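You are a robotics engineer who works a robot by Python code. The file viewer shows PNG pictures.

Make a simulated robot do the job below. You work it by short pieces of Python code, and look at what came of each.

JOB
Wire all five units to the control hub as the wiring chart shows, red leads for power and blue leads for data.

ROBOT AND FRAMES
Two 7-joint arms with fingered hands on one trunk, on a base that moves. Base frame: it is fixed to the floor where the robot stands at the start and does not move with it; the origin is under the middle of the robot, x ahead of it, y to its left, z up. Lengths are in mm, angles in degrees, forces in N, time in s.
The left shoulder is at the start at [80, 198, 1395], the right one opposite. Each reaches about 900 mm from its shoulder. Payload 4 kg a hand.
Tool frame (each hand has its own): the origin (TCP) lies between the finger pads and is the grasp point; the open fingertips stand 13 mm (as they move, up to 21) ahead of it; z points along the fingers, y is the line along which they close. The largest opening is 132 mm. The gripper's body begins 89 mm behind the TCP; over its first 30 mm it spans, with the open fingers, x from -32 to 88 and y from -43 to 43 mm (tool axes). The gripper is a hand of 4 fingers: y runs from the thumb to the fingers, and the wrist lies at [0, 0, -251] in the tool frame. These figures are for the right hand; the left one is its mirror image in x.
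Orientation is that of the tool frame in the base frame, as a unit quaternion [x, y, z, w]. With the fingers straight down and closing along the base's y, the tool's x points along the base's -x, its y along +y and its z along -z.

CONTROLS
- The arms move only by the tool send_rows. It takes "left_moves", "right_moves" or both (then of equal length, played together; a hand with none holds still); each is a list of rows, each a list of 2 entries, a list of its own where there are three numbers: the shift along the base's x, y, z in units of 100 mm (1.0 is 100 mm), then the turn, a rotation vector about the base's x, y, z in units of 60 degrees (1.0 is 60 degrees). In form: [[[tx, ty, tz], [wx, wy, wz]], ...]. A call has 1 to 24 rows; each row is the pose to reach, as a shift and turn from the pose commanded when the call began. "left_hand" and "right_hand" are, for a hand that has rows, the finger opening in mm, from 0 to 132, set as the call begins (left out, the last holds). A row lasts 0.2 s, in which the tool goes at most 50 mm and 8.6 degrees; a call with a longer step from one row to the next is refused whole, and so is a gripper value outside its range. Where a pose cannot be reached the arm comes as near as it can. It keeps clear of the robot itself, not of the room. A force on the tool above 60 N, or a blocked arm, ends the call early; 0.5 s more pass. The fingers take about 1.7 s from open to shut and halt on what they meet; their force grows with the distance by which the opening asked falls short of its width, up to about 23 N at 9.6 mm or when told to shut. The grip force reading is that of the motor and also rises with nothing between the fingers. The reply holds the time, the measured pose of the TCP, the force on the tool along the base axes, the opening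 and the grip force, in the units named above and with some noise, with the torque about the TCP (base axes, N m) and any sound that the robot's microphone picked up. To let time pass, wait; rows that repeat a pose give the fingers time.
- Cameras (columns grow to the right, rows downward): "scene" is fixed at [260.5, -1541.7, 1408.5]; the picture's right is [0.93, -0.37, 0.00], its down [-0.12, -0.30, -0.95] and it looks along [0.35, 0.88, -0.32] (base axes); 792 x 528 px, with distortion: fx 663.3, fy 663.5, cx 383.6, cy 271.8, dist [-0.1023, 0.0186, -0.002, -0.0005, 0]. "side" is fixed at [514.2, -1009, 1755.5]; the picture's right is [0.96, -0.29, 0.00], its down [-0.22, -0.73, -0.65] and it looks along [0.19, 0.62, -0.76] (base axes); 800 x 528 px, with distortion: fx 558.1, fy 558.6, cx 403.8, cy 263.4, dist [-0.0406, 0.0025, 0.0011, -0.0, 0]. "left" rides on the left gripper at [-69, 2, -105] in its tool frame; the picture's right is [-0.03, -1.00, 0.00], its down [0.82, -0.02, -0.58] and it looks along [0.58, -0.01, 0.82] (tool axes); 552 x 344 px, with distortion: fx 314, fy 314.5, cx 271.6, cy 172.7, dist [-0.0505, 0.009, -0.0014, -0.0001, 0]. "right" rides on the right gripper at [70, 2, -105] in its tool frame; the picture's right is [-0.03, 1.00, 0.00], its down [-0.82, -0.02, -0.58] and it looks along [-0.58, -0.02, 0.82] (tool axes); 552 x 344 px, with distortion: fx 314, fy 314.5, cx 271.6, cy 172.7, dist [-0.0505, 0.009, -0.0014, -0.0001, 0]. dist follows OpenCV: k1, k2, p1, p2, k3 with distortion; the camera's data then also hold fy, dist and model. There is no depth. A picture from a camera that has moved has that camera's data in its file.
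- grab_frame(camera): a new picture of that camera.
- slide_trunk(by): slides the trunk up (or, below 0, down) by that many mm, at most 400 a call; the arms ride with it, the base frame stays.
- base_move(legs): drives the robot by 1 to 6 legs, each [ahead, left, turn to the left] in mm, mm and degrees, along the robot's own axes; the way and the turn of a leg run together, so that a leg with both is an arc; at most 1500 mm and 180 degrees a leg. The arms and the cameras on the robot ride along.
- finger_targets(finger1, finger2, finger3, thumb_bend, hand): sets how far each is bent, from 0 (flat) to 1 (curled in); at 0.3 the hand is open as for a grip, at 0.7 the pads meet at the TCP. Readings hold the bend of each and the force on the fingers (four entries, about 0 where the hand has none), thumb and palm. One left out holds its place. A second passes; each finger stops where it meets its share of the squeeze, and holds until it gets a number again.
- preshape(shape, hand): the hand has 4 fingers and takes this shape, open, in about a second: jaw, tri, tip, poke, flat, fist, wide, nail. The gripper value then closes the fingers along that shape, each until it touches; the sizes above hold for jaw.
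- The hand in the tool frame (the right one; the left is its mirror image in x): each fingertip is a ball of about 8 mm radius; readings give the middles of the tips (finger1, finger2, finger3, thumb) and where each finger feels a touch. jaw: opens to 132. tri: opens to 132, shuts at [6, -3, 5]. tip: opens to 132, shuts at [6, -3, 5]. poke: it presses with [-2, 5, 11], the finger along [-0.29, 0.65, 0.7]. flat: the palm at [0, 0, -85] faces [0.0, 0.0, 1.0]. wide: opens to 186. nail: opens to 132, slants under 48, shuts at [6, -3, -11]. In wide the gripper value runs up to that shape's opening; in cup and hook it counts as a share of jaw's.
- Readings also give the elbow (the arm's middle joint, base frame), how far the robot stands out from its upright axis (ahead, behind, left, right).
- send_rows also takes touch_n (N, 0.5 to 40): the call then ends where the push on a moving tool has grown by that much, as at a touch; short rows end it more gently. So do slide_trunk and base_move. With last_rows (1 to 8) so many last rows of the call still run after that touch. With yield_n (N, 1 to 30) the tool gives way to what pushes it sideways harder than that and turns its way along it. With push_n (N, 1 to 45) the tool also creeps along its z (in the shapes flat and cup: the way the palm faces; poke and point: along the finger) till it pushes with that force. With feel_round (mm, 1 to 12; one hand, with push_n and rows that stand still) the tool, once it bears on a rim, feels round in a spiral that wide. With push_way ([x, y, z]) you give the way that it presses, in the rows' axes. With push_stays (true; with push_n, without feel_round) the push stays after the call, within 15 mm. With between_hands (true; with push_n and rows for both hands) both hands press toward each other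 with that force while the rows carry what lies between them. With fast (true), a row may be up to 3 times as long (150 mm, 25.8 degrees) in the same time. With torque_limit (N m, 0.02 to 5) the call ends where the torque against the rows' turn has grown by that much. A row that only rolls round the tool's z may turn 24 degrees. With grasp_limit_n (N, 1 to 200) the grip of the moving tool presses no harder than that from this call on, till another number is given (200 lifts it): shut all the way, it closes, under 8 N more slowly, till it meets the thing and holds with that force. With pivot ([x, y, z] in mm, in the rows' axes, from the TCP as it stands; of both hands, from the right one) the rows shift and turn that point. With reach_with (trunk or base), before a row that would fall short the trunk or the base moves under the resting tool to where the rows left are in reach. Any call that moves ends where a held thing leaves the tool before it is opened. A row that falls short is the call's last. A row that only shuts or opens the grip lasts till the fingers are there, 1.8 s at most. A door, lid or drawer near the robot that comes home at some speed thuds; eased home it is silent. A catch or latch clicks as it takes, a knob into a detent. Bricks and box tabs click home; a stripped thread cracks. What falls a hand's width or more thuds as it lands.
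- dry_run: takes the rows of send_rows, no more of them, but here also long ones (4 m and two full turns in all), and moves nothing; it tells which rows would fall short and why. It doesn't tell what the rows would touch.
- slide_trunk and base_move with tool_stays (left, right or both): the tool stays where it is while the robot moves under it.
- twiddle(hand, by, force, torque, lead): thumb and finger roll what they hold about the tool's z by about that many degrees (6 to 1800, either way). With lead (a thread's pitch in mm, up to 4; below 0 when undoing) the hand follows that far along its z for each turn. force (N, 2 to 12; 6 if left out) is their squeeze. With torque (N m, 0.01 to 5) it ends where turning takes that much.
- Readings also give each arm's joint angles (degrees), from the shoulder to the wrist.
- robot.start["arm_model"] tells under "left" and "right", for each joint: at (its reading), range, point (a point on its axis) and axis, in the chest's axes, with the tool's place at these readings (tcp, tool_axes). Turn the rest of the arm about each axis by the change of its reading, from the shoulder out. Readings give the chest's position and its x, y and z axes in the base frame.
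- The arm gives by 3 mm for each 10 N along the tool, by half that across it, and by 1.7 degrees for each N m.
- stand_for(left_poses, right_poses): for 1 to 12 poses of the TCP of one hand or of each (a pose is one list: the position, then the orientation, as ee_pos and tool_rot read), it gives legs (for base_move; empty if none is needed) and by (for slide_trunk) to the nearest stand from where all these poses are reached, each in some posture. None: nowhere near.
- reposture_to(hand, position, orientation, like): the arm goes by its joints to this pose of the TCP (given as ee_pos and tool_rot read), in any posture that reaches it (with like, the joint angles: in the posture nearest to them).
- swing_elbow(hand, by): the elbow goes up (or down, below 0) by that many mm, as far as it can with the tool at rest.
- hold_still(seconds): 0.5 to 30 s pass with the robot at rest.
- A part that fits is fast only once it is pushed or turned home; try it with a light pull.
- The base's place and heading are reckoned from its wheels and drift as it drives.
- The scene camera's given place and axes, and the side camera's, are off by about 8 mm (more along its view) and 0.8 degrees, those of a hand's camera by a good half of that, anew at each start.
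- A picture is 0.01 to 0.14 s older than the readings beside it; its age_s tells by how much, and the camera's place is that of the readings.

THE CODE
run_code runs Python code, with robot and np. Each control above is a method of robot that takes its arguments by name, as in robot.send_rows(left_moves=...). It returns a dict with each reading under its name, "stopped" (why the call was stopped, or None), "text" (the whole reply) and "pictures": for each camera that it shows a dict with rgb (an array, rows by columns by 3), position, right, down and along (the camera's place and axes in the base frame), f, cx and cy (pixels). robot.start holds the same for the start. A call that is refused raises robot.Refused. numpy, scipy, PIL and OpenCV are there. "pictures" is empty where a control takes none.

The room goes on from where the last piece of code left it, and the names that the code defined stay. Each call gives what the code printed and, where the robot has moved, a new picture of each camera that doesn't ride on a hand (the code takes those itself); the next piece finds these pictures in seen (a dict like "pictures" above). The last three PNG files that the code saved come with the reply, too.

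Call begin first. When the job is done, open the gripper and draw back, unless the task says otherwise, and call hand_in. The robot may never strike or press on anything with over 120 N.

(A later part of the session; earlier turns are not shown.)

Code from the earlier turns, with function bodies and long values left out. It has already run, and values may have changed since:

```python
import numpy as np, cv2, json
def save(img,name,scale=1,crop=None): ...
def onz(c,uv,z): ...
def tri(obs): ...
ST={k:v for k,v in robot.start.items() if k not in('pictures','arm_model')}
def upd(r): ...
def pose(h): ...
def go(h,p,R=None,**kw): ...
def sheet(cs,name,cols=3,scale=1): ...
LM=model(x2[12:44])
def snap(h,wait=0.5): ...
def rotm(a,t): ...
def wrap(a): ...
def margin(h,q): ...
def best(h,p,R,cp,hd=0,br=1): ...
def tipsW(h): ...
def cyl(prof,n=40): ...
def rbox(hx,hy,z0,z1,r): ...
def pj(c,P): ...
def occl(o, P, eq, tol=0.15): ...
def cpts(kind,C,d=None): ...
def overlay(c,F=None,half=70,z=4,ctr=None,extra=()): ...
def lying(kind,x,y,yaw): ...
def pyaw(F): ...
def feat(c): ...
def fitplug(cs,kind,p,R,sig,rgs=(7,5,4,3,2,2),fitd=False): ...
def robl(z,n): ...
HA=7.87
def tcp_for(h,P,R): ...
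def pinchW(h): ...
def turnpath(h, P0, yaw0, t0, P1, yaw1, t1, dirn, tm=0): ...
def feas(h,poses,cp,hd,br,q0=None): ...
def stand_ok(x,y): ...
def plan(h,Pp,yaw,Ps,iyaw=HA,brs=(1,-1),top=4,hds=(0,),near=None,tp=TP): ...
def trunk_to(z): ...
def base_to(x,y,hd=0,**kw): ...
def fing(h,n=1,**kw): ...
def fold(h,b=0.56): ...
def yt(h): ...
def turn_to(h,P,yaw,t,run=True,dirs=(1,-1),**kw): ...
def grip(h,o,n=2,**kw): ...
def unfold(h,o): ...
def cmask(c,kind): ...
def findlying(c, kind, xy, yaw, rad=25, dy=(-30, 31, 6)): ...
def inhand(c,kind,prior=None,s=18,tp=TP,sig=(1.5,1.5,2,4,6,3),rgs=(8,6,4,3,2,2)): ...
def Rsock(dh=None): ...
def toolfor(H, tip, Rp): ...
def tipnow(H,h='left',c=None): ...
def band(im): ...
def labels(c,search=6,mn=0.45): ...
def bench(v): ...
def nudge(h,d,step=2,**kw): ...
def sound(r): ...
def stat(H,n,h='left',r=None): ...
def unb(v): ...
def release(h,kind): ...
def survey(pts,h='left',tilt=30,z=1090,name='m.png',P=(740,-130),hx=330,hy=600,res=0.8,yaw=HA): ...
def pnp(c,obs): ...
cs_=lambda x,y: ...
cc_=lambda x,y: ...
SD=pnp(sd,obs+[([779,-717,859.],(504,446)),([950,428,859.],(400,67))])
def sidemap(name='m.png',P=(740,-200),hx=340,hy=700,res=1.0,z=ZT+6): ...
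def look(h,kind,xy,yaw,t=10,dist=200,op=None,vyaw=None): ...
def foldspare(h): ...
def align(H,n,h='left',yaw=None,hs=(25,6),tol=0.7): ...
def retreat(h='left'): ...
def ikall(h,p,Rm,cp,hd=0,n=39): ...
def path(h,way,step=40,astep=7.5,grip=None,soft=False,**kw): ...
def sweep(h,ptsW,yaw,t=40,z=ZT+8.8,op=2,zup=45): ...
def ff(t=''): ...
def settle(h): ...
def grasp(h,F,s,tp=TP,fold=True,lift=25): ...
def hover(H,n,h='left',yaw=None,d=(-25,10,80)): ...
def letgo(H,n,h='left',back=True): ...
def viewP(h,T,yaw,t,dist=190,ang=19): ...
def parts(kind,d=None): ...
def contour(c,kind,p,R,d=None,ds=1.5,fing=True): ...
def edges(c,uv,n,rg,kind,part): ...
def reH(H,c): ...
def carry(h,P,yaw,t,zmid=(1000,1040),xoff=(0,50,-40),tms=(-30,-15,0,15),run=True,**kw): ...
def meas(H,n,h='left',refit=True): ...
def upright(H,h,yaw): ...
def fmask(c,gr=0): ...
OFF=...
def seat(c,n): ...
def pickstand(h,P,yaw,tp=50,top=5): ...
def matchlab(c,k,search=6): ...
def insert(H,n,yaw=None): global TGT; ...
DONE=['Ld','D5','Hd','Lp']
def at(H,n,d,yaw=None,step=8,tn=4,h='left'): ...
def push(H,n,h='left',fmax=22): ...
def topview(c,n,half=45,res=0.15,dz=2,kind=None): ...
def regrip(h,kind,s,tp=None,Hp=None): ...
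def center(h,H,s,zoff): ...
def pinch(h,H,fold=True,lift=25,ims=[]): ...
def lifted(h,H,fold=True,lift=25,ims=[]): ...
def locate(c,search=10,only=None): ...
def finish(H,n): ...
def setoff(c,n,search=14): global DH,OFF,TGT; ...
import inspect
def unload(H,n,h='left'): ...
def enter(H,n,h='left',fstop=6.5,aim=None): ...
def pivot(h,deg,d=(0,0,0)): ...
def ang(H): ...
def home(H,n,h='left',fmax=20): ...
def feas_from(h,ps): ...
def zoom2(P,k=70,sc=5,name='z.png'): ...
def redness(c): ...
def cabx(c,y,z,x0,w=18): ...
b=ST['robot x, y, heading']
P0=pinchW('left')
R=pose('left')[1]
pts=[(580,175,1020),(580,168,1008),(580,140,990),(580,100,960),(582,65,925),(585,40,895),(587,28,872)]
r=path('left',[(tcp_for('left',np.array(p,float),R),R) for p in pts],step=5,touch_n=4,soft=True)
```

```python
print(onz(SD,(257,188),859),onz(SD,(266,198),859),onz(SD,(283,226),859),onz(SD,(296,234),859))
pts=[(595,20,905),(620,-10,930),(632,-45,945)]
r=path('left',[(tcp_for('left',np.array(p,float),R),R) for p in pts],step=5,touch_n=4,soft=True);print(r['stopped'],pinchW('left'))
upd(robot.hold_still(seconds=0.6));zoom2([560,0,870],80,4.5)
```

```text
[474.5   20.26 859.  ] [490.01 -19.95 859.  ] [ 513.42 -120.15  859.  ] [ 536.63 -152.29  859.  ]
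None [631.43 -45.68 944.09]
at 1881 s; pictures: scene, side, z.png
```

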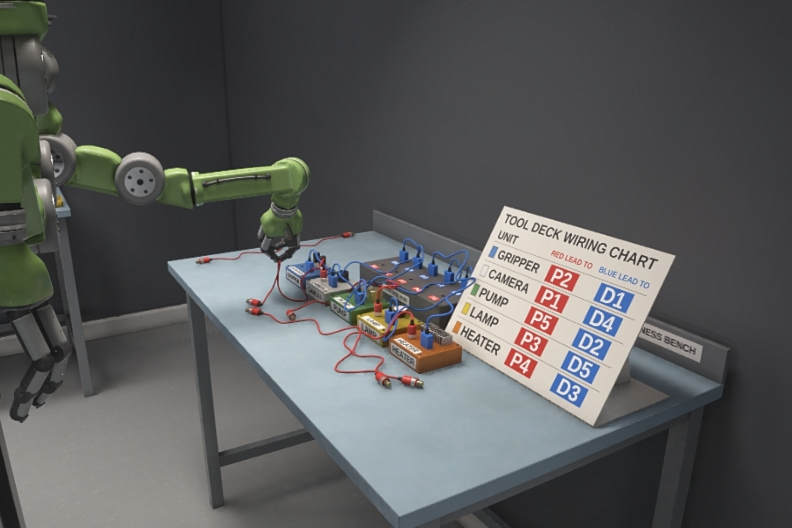

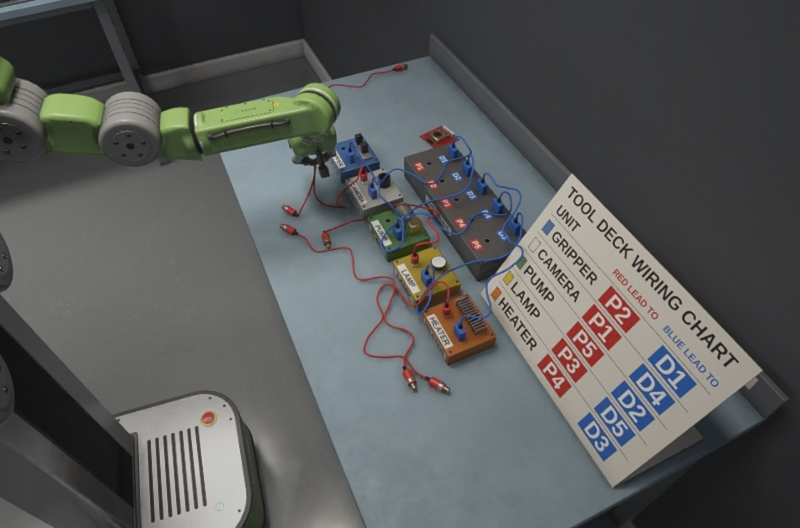

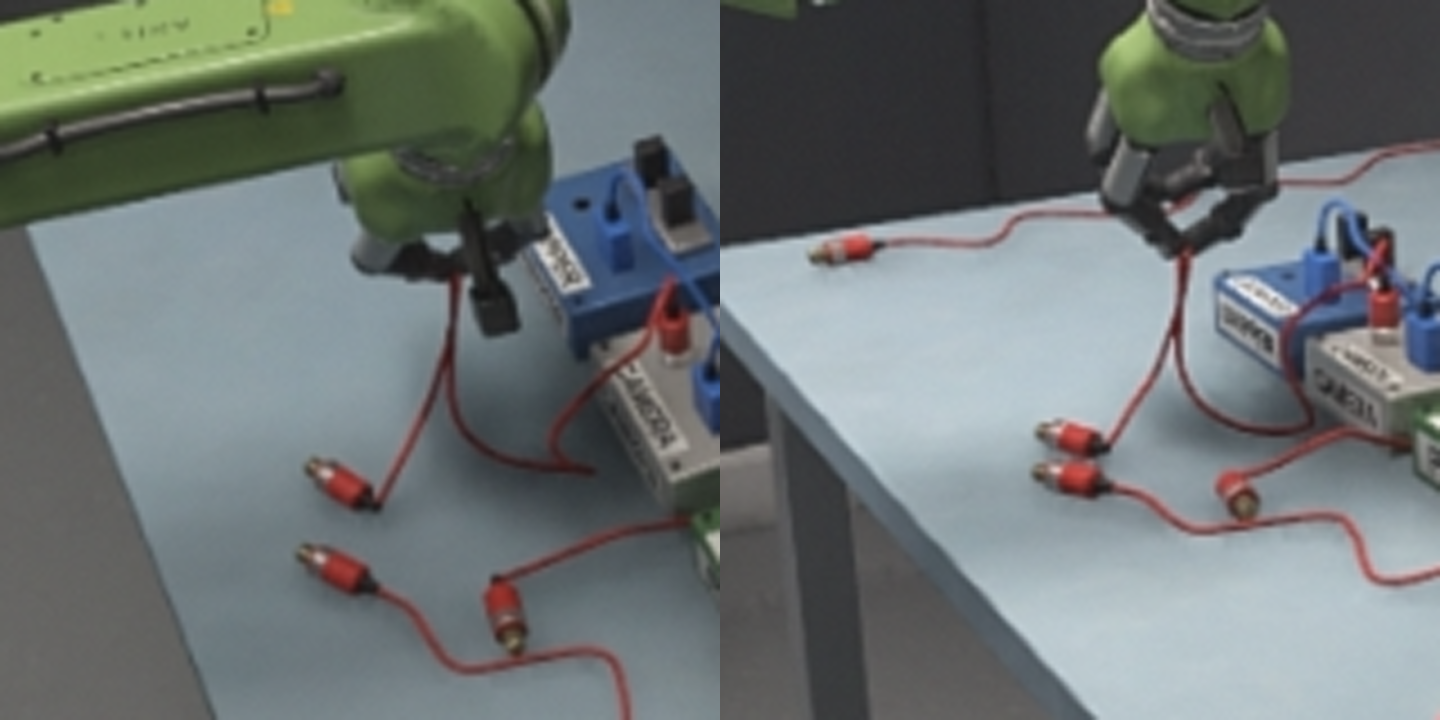

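```python
pts=[(622,-22,925),(612,-5,895),(606,3,872)]
r=path('left',[(tcp_for('left',np.array(p,float),R),R) for p in pts],step=5,touch_n=4,soft=True);print(r['stopped'],pinchW('left'))
grip('left',32);upd(robot.hold_still(seconds=1.0));a=snap('left')
nudge('left',[-10,0,40],step=5,touch_n=3);b=snap('left');nudge('left',[0,0,90],step=10,touch_n=3)
sheet([a,b],'l.png',2,1.3)
zoom2([570,-50,870],80,4.5)
```

```text
None [607.35   2.62 872.89]
at 1896 s; pictures: scene, side, l.png, z.png
```

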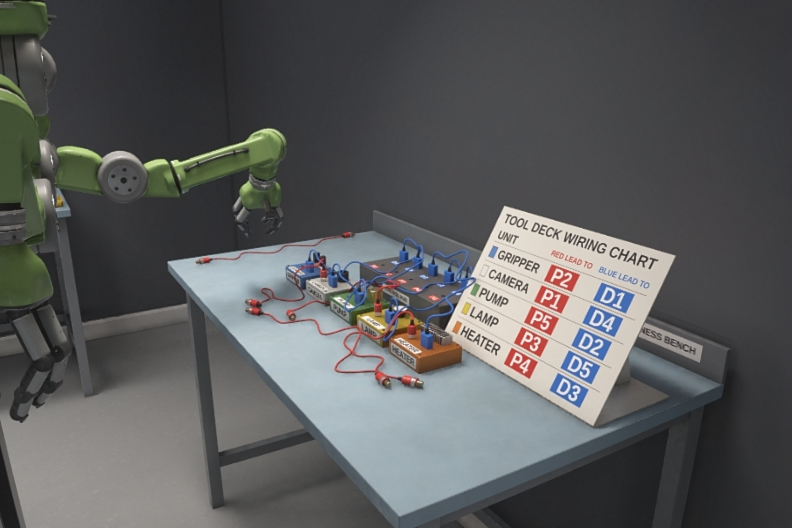

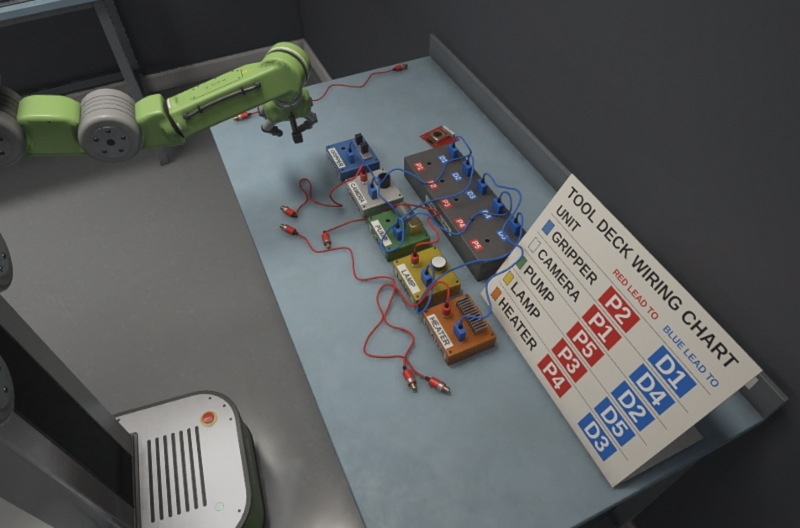

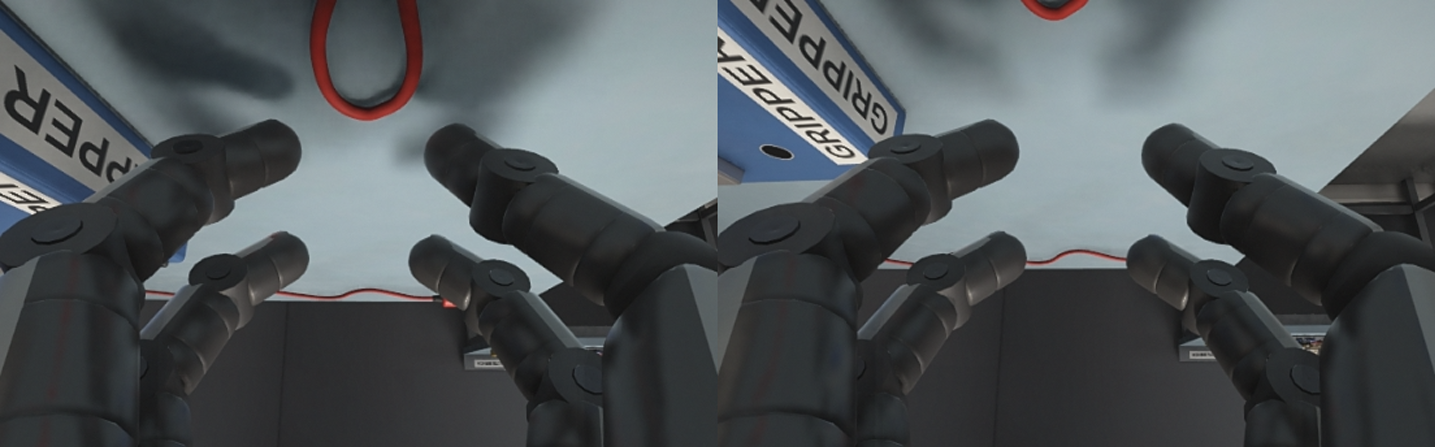

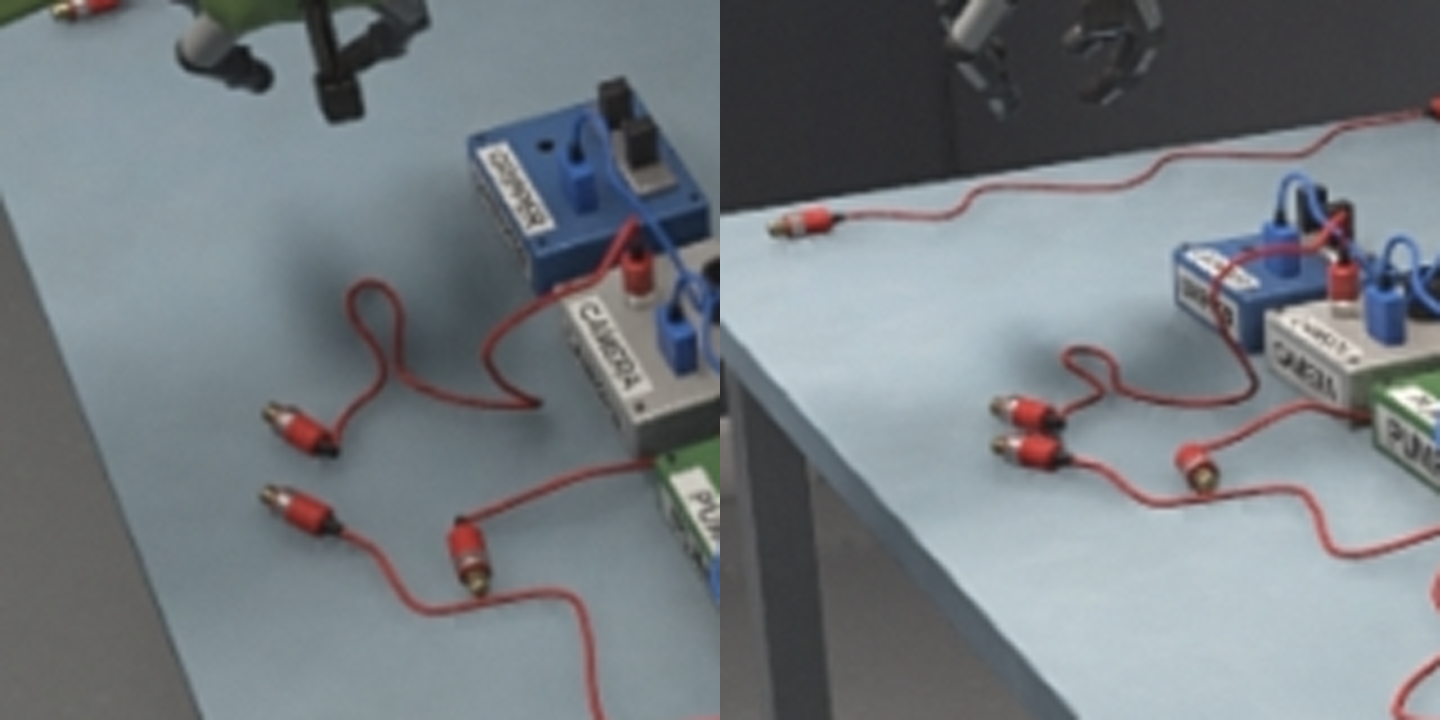

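```python
grip('left',110)
carry('left',[700,-60,1060],HA+180,-27,zmid=(1040,1080))
c0=snap('left')
base_to(10,-560)
cs=survey([(680,-180),(690,-340),(700,-490)],z=1020,P=(620,-330),hx=170,hy=330,res=0.48,tilt=27)
sheet([c0]+cs,'l.png',2,1.3)
```

```text
carry [[21.4, 98.1, -15.0, 1040.0, 0.0, 0.0], [25.5, 98.1, -30.0, 1040.0, 50.0, 0.0]]
base [13.3, -556.5, -0.4] chest [12.5, -562.7, 1398.0]
turn [(42, 0, 0)]
turn [(42, 0, 0)]
turn [(28, 0, 0)]
at 1917 s; pictures: scene, side, m.png, l.png
```

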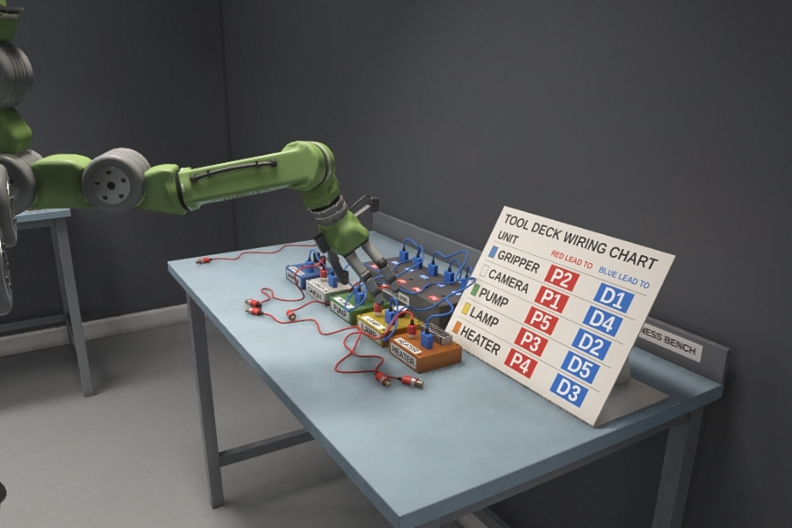

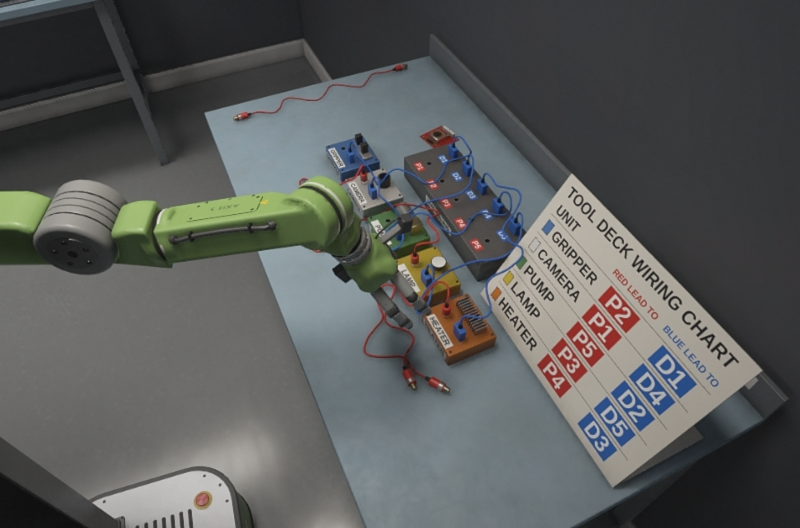

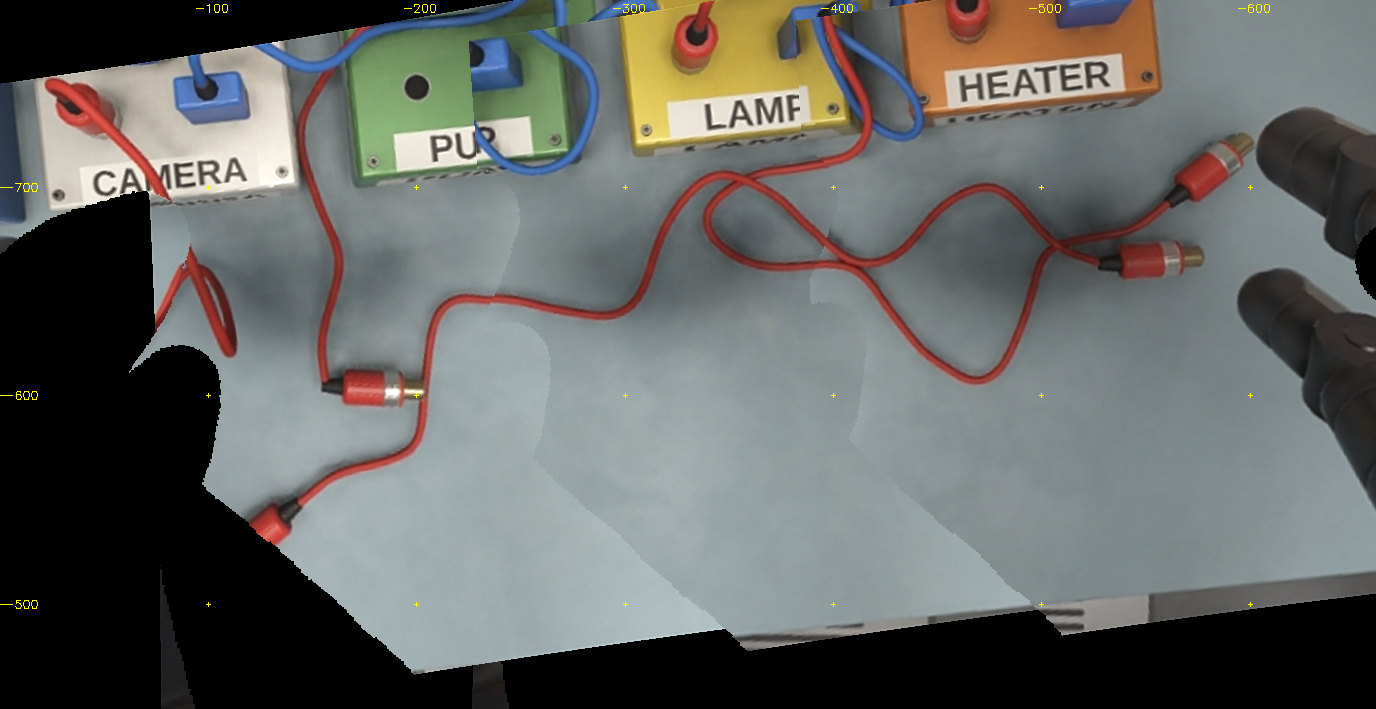

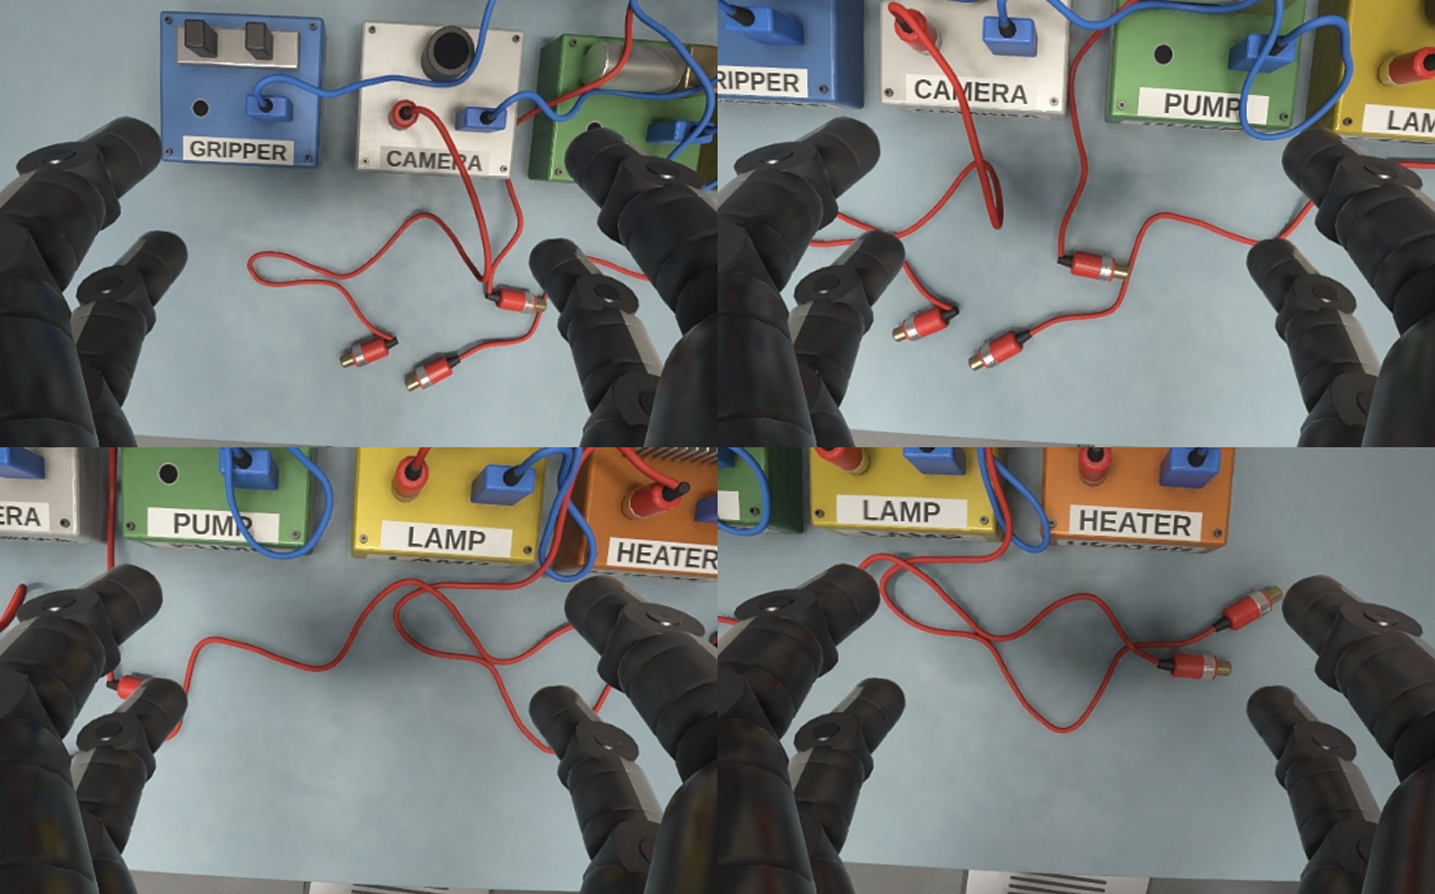

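```python
a=cs[1]['rgb'];b=cs[2]['rgb']
turn_to('left',[720,-450,960],HA+180,-20);c=snap('left')
save(c,'l.png',2.2)
save(np.hstack([cv2.resize(a[80:200,290:420],None,fx=5.4,fy=5.4,interpolation=cv2.INTER_CUBIC),cv2.resize(b[70:190,105:235],None,fx=5.4,fy=5.4,interpolation=cv2.INTER_CUBIC)]),'z.png')
```

```text
turn [(29, 0, 0)]
at 1920 s; pictures: scene, side, l.png, z.png
```

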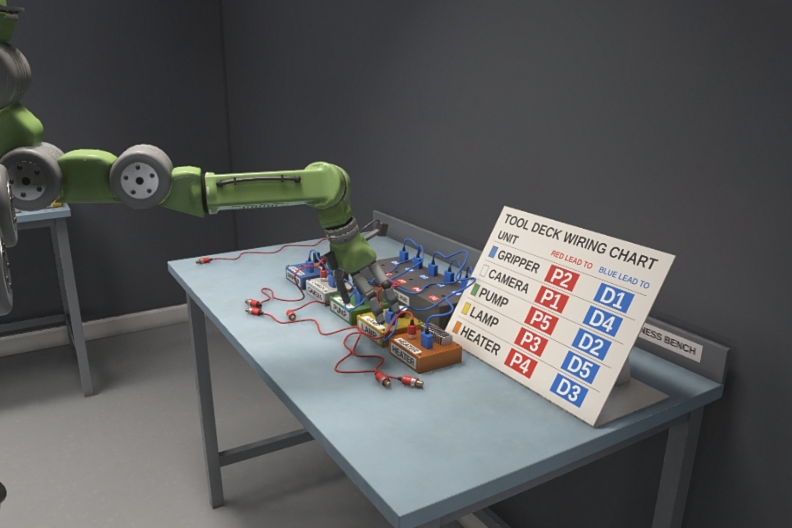

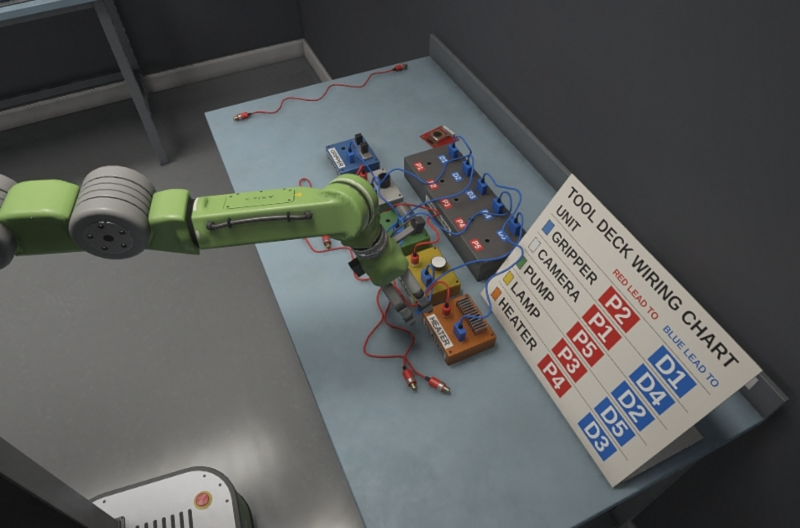

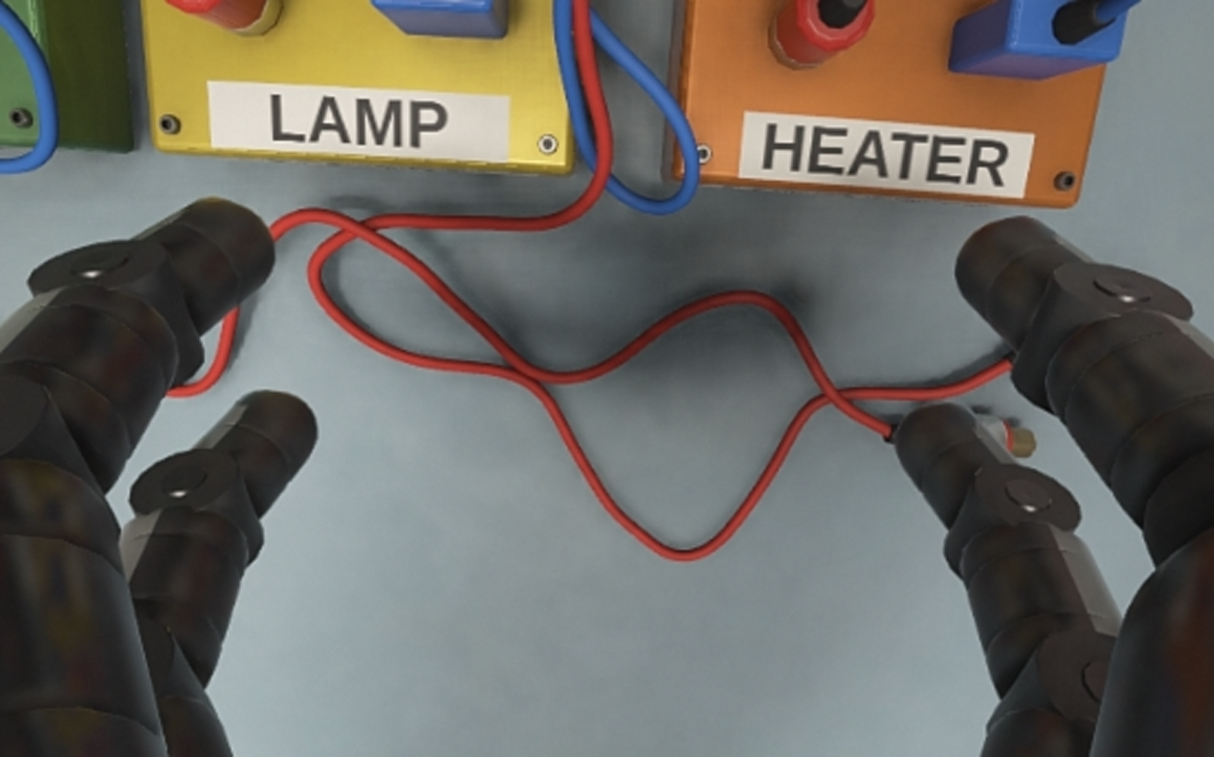

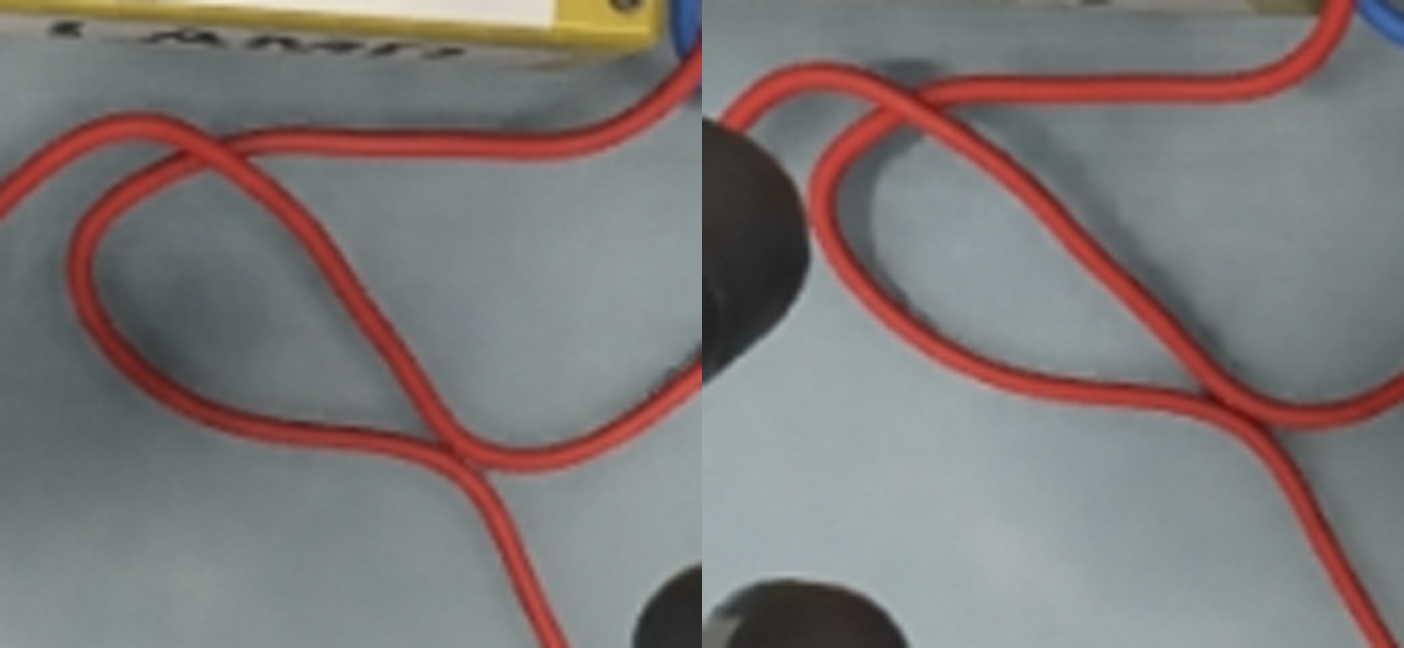

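```python
setoff(cs[0],'Up',14)
p=np.array([518,-122,858.])
res=plan('left',p+OFF,125,LM['Up']+OFF,iyaw=HA-22,brs=(-1,),top=10,tp=53)
```

```text
seen {'Up': [15.92, -25.59]}
labels {'C': ([19.28, -24.5], 0.85), 'U': ([15.66, -25.48], 0.87), 'L': ([10.31, -24.88], 0.92)}
OFF [ 15.76 -25.55   0.  ] DH -1.9
left br -1 cands 63 [(34.6, 38, 200, -780, 1420, 0, -1, 1), (31.2, 31, 150, -780, 1380, 0, -1, 1), (26.9, 33, 100, -640, 1420, 0, -1, 1), (26.5, 39, 150, -640, 1420, 0, -1, 1), (22.9, 42, 200, -710, 1380, 0, -1, 1), (18.5, 35, 100, -640, 1380, 0, -1, 1), (17.7, 37, 150, -570, 1420, 0, -1, 1), (17.0, 47, 200, -780, 1330, 0, -1, 1), (16.1, 43, 100, -710, 1330, 0, -1, 1), (13.6, 35, 50, -640, 1330, 0, -1, 1)]
at 1920 s; pictures: none, as the robot has not moved
```

```python
go('left',pose('left')[0]+[-20,0,90],step=20)
turn_to('left',[600,-130,1070],HA+170,-25)
trunk_to(1415);base_to(140,-690)
T=p+OFF;grip('left',32)
carry('left',viewP('left',T,125,20)+[0,0,70],125,20,zmid=(1060,1100))
F=look('left','red',p[:2],125,t=20,op=32)
save(F['c'],'l.png',1.5);save(overlay(F['c'],F,60,3),'o.png')
```

```text
turn [(33, -10, 0)]
base [140.6, -690.5, -0.5] chest [144.8, -695.8, 1417.1]
carry [[23.1, -52.7, -30.0, 1060.0, 0.0, 0.2], [20.6, -52.7, -30.0, 1060.0, 0.0, 0.0]]
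turn [(28, 0, 0)]
lying [ 536.53 -142.24  859.41] 128.8 score 0.9 0.2 0.82
at 1938 s; pictures: scene, side, l.png, o.png
```

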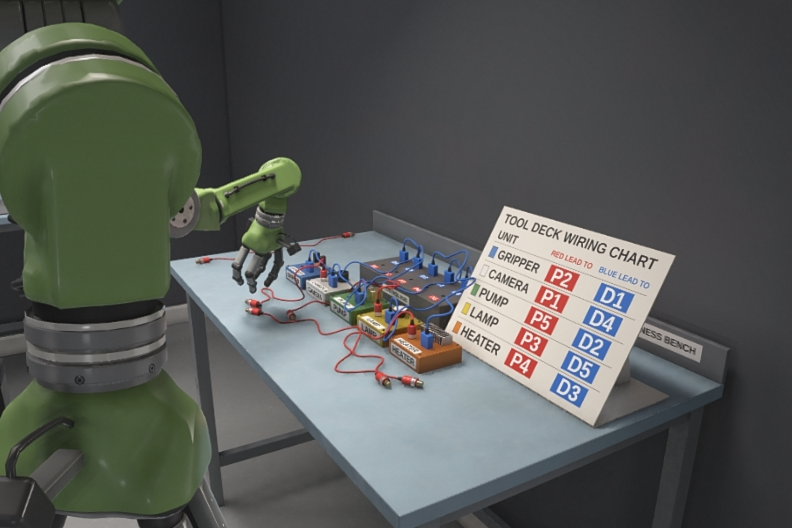

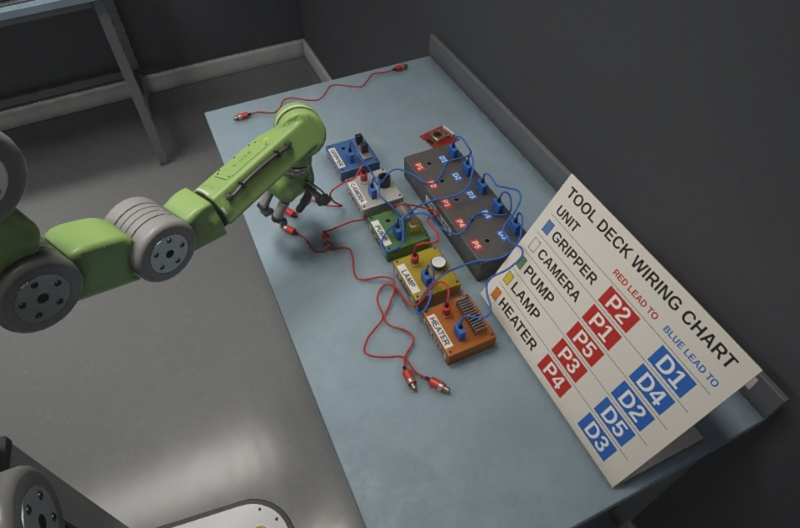

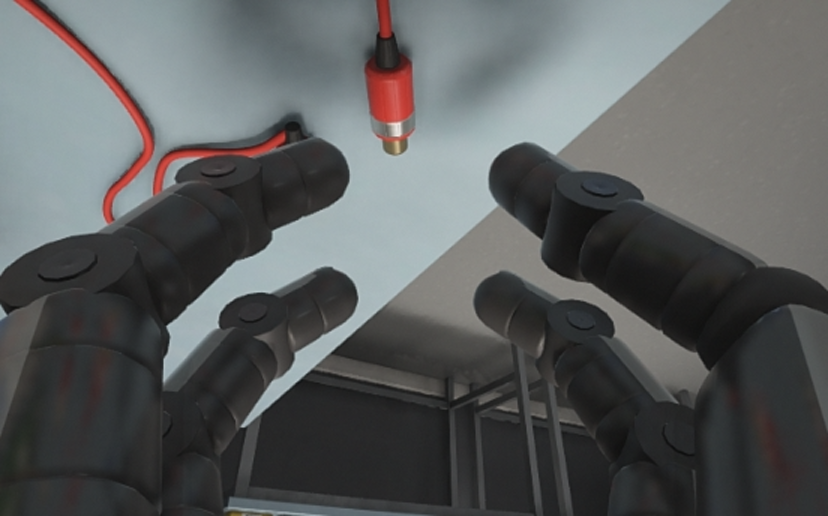

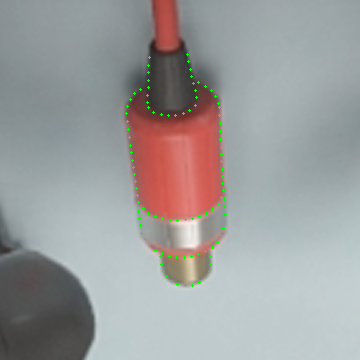

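```python
H=grasp('left',F,20,52)
print(ST['left_finger forces'],pinchW('left'),ST['right_ee_pos'])
```

```text
turn [(38, 4, 0)]
pre [ 0.84 -0.04  0.69] 128.6 0.49 0.76
down False [-0.46 -0.    1.53] [0.0, 0.0, 0.0, 0.0, 0.0, 0.0]
inhand pinch in plug [ -2.42  -0.05 -18.44] ang 38.1 side 0.1 roll -0.5 0.49 0.78 [0.07 0.04 0.29 0.21 0.28 1.66]
inhand pinch in plug [ -1.05  -0.   -20.08] ang 38.1 side 0.1 roll 0.5 0.47 0.84 [0.07 0.04 0.3  0.23 0.27 1.67]
grip [22.1, 0.0, 0.1, 0.0, 22.1, 0.0] 22.0 [-17.7, 13.6, 4.7] [-18.2, -12.9, 4.8] 4.0 -4.9
grip [22.2, 0.0, 0.0, 0.1, 22.1, 0.0] 23.2 [-17.7, 13.6, 4.7] [-18.2, -12.9, 4.8] 4.0 -4.9
fold [18.5, 10.0, -15.1] [21.7, 0.0, 0.0, 0.0, 21.8, 0.0]
inhand pinch in plug [ -0.68  -1.18 -19.24] ang 38.7 side 1.1 roll -4.1 0.47 0.81 [0.07 0.06 0.28 0.29 0.23 1.28]
[21.7, 0.0, 0.1, 0.0, 21.7, 0.0] [ 551.19 -156.98  885.25] [213.9, -1282.2, 1131.9]
at 1967 s; pictures: scene, side, o.png
```

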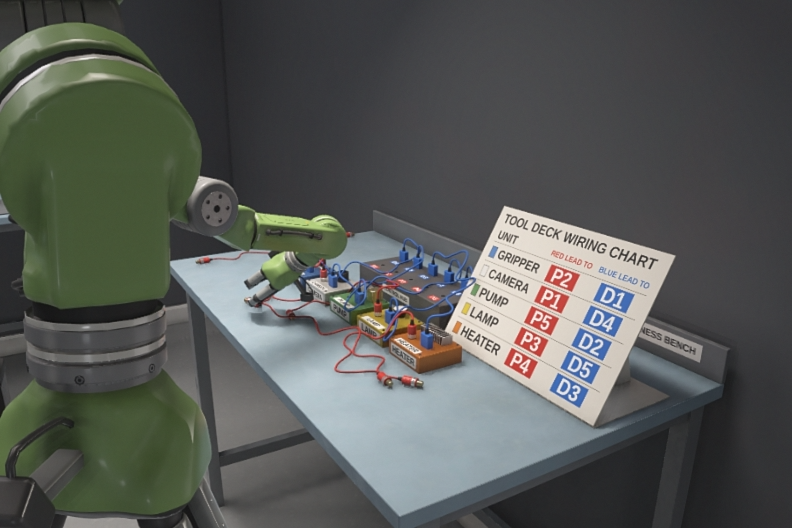

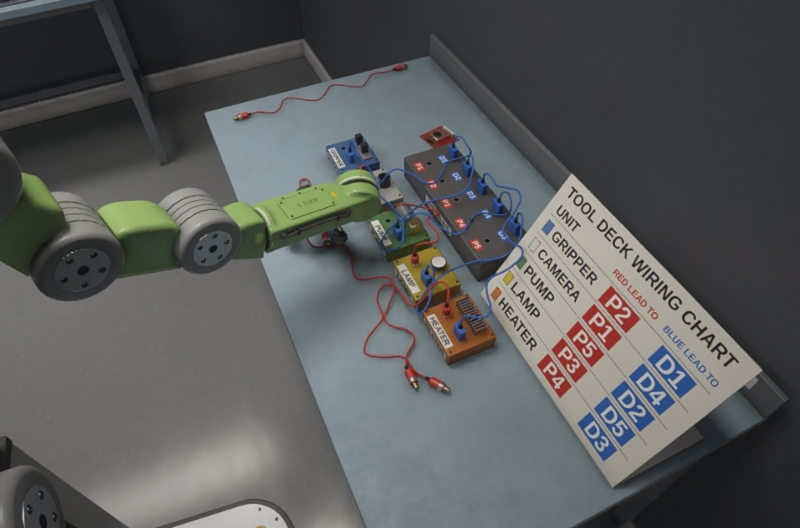

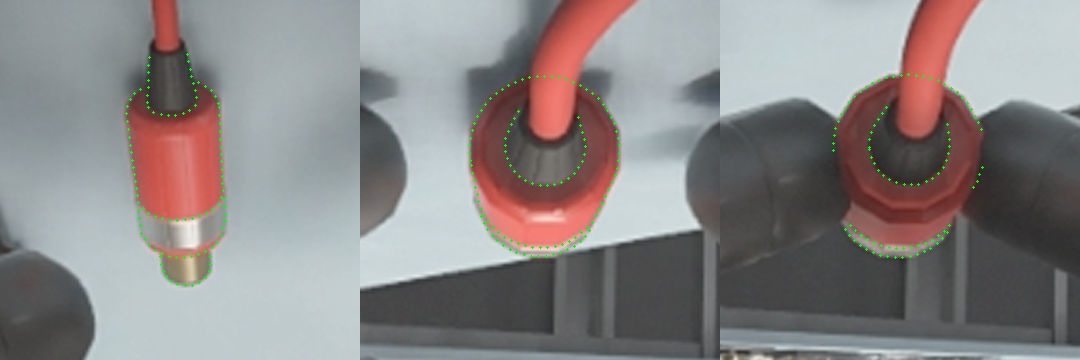

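```python
go('left',pose('left')[0]+[-15,-50,55],step=10);go('left',pose('left')[0]+[20,-30,30],step=15)
carry('left',LM['Up']+OFF+unb([-85,0,105]),HA-22+180,-38,zmid=(980,1010))
TGT='Up';H=hover(H,'Up',yaw=HA-22,d=(-62,10,60))
print(ST['left_finger forces'],ST['left_wrist_force'])
```

```text
carry [[25.5, 37.0, -30.0, 980.0, 0.0, 0.0], [21.8, 37.0, 0.0, 980.0, 0.0, 0.0]]
inhand pinch in plug [ -0.95  -1.07 -19.55] ang 40.0 side 1.5 roll -8.0 0.46 0.66 [0.08 0.08 0.28 0.35 0.26 1.35]
seen {'Up': [18.66, -28.81]}
labels {'L': ([12.5, -27.73], 0.61)}
OFF [ 18.61 -28.02   0.  ] DH -2.14
[22.0, 0.0, 0.1, 0.0, 21.8, 0.1] [-0.3, -0.3, -1.4]
at 1977 s; pictures: scene, side, v.png
```

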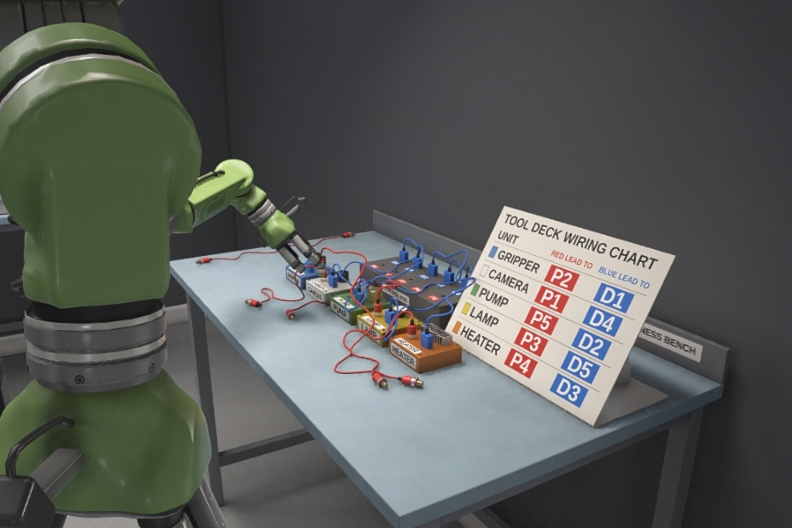

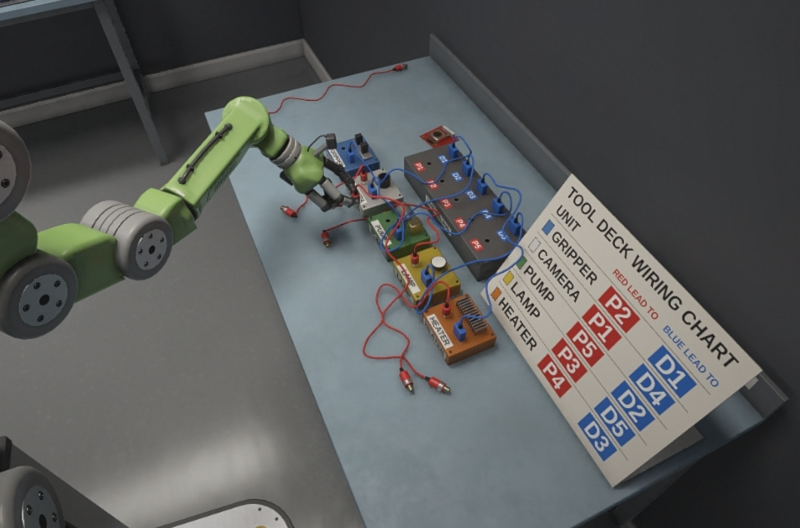

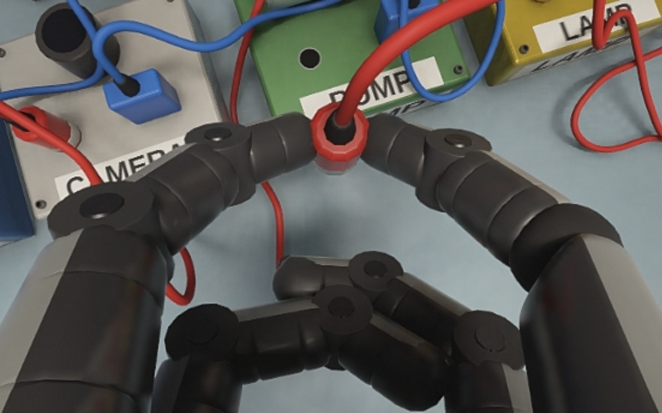

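```python
H=align(H,'Up',yaw=HA-22,hs=(25,5),tol=0.6)
H,e=enter(H,'Up')
```

```text
err [-2.2  3.1 24.8] lab 0.9 lean [-0.6 -0.7]  F [ 0.2 -0.2 -0.1] s -19.7 ang 40.2 fit 0.67 ff [22  0  0  0 22]
  err [-1.6 -0.8  6.4] lab 0.82 lean [ 0.1 -0.3]  F [-0.2 -0.2  0. ] s -19.8 ang 40.2 fit 0.7 ff [22  0  0  0 22]
  err [-0.3 -0.3  5.5] lab 0.83 lean [ 0.2 -0.2]  F [ 0.3 -0.  -0.1] s -19.9 ang 40.2 fit 0.68 ff [22  0  0  0 22]
  err [-0.4  0.9  4.7] lab 0.82 lean [ 0.2 -0.3]  F [-0.3  0.1 -0.2] s -20.0 ang 40.1 fit 0.7 ff [22  0  0  0 22]
  err [-0.4  0.8  4.5] lab 0.84 lean [ 0.2 -0.2]  F [ 0.  -0.  -0.2] s -20.1 ang 40.2 fit 0.69 ff [22  0  0  0 22]
  err [-1.1  0.6  2.9] lab 0.82 lean [-1. -1.]  F [-0.7 -1.2  0.5] s -20.2 ang 41.0 fit 0.6 ff [21  0  0  0 23]
  err [-1.1  0.5  0.7] lab 0.79 lean [-1.1  0.1]  F [-0.7  0.1  2.7] s -20.3 ang 41.6 fit 0.71 ff [22  0  0  0 22]
  err [-1.2  0.4 -0.2] lab 0.8 lean [-1.7 -0.2]  F [-1.  -0.6  3.3] s -20.4 ang 42.1 fit 0.67 ff [22  0  0  0 23]
  err [-0.9  0.2 -1.8] lab 0.79 lean [-0.7 -1.4]  F [-1.  -0.7  4. ] s -20.5 ang 40.8 fit 0.67 ff [22  0  0  0 23]
  err [-1.   0.2 -3.4] lab 0.78 lean [-0.4 -0.5]  F [-0.6  0.2  5.4] s -20.5 ang 40.9 fit 0.68 ff [23  0  0  0 23]
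  err [-0.9  0.4 -2.8] lab 0.78 lean [-0.3 -1. ]  F [-0.6  0.   7.2] s -20.6 ang 40.7 fit 0.66 ff [23  0  0  0 24]
at 1994 s; pictures: scene, side, l.png, o.png
```

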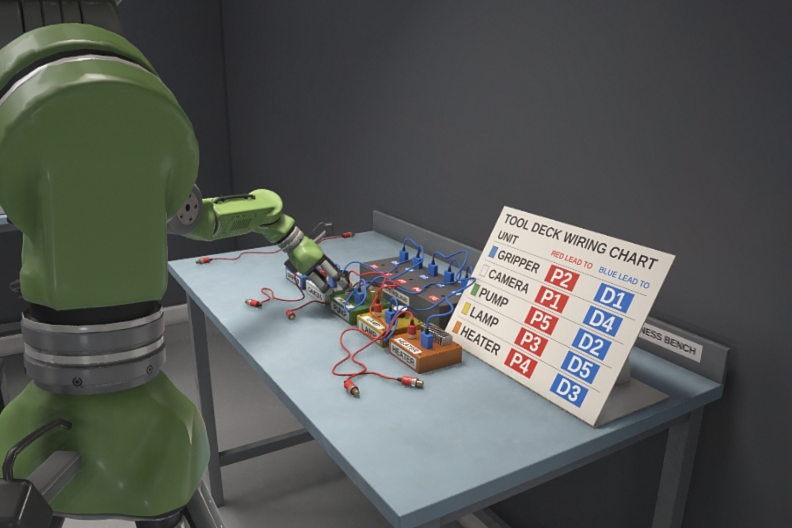

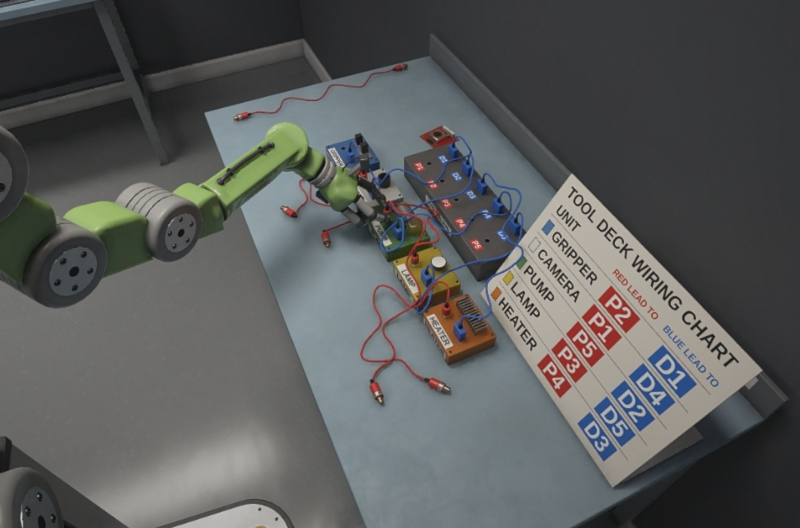

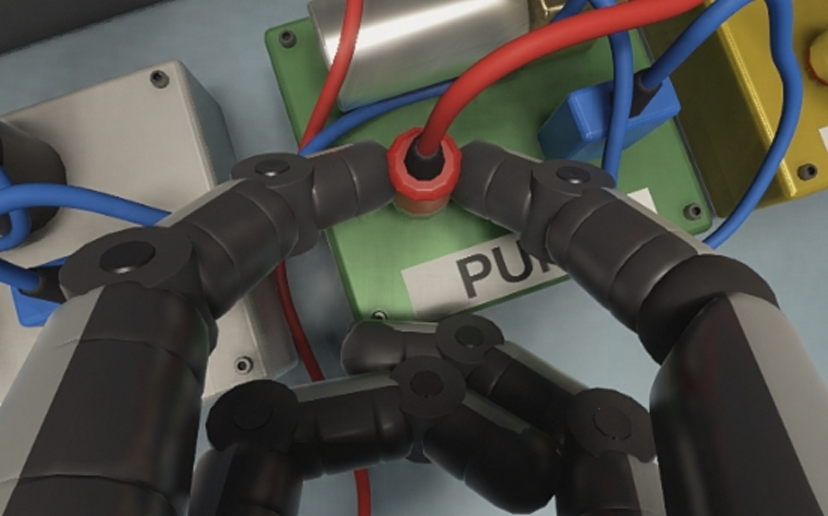

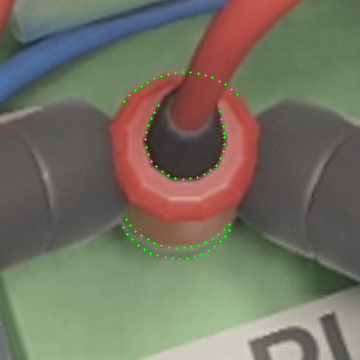

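```python
H,ok=home(H,'Up');print(ok)
if ok: DONE.append('Up');letgo(H,'Up')
```

```text
err [-0.9  0.4 -2.8] lab 0.77 lean [-0.3 -1. ]  F [-0.4 -0.4  6.8] s -20.6 ang 40.7 fit 0.67 ff [23  0  0  0 23]
  err [-0.7  0.2 -5.3] lab 0.78 lean [ 0.7 -1.2]  F [-0.6  0.   8.9] s -20.7 ang 39.9 fit 0.69 ff [23  0  0  0 24]
  err [-0.6  0.3 -5.3] lab 0.77 lean [ 0.  -1.3]  F [-0.8 -0.6 11.9] s -20.6 ang 40.7 fit 0.69 ff [24  0  0  0 25]
  err [-0.6  0.3 -8.9] lab 0.76 lean [-0.5 -0.8]  F [-1.  -0.5 11.1] s -20.6 ang 41.3 fit 0.69 ff [24  0  0  0 25]
['heard: snap']
  err [-0.9  0.2 -9.5] lab 0.79 lean [-1.4 -0.1]  F [-1.9 -0.7 13.1] s -20.5 ang 42.5 fit 0.7 ff [25  0  0  0 26]
HOME z -8.9 -9.5
True
  err [-0.9  0.4 -8.8] lab 0.79 lean [-1.   0.6]  F [-0.1  1.6  5. ] s -20.6 ang 41.8 fit 0.7 ff [24  0  0  0 24]
  err [-0.9  0.2 -8.5] lab 0.78 lean [-0.5  0.3]  F [ 1.8  1.1 -1.7] s -20.7 ang 40.9 fit 0.72 ff [23  0  0  0 22]
open [-18.6, 25.5, 5.4] [-17.2, -24.8, -1.7] [0.0, 0.0, 0.1, 0.1, 0.0, 0.0] []
None [] [-0.25, 0.4, 0.23]
at 2013 s; pictures: scene, side, o.png, l.png
```

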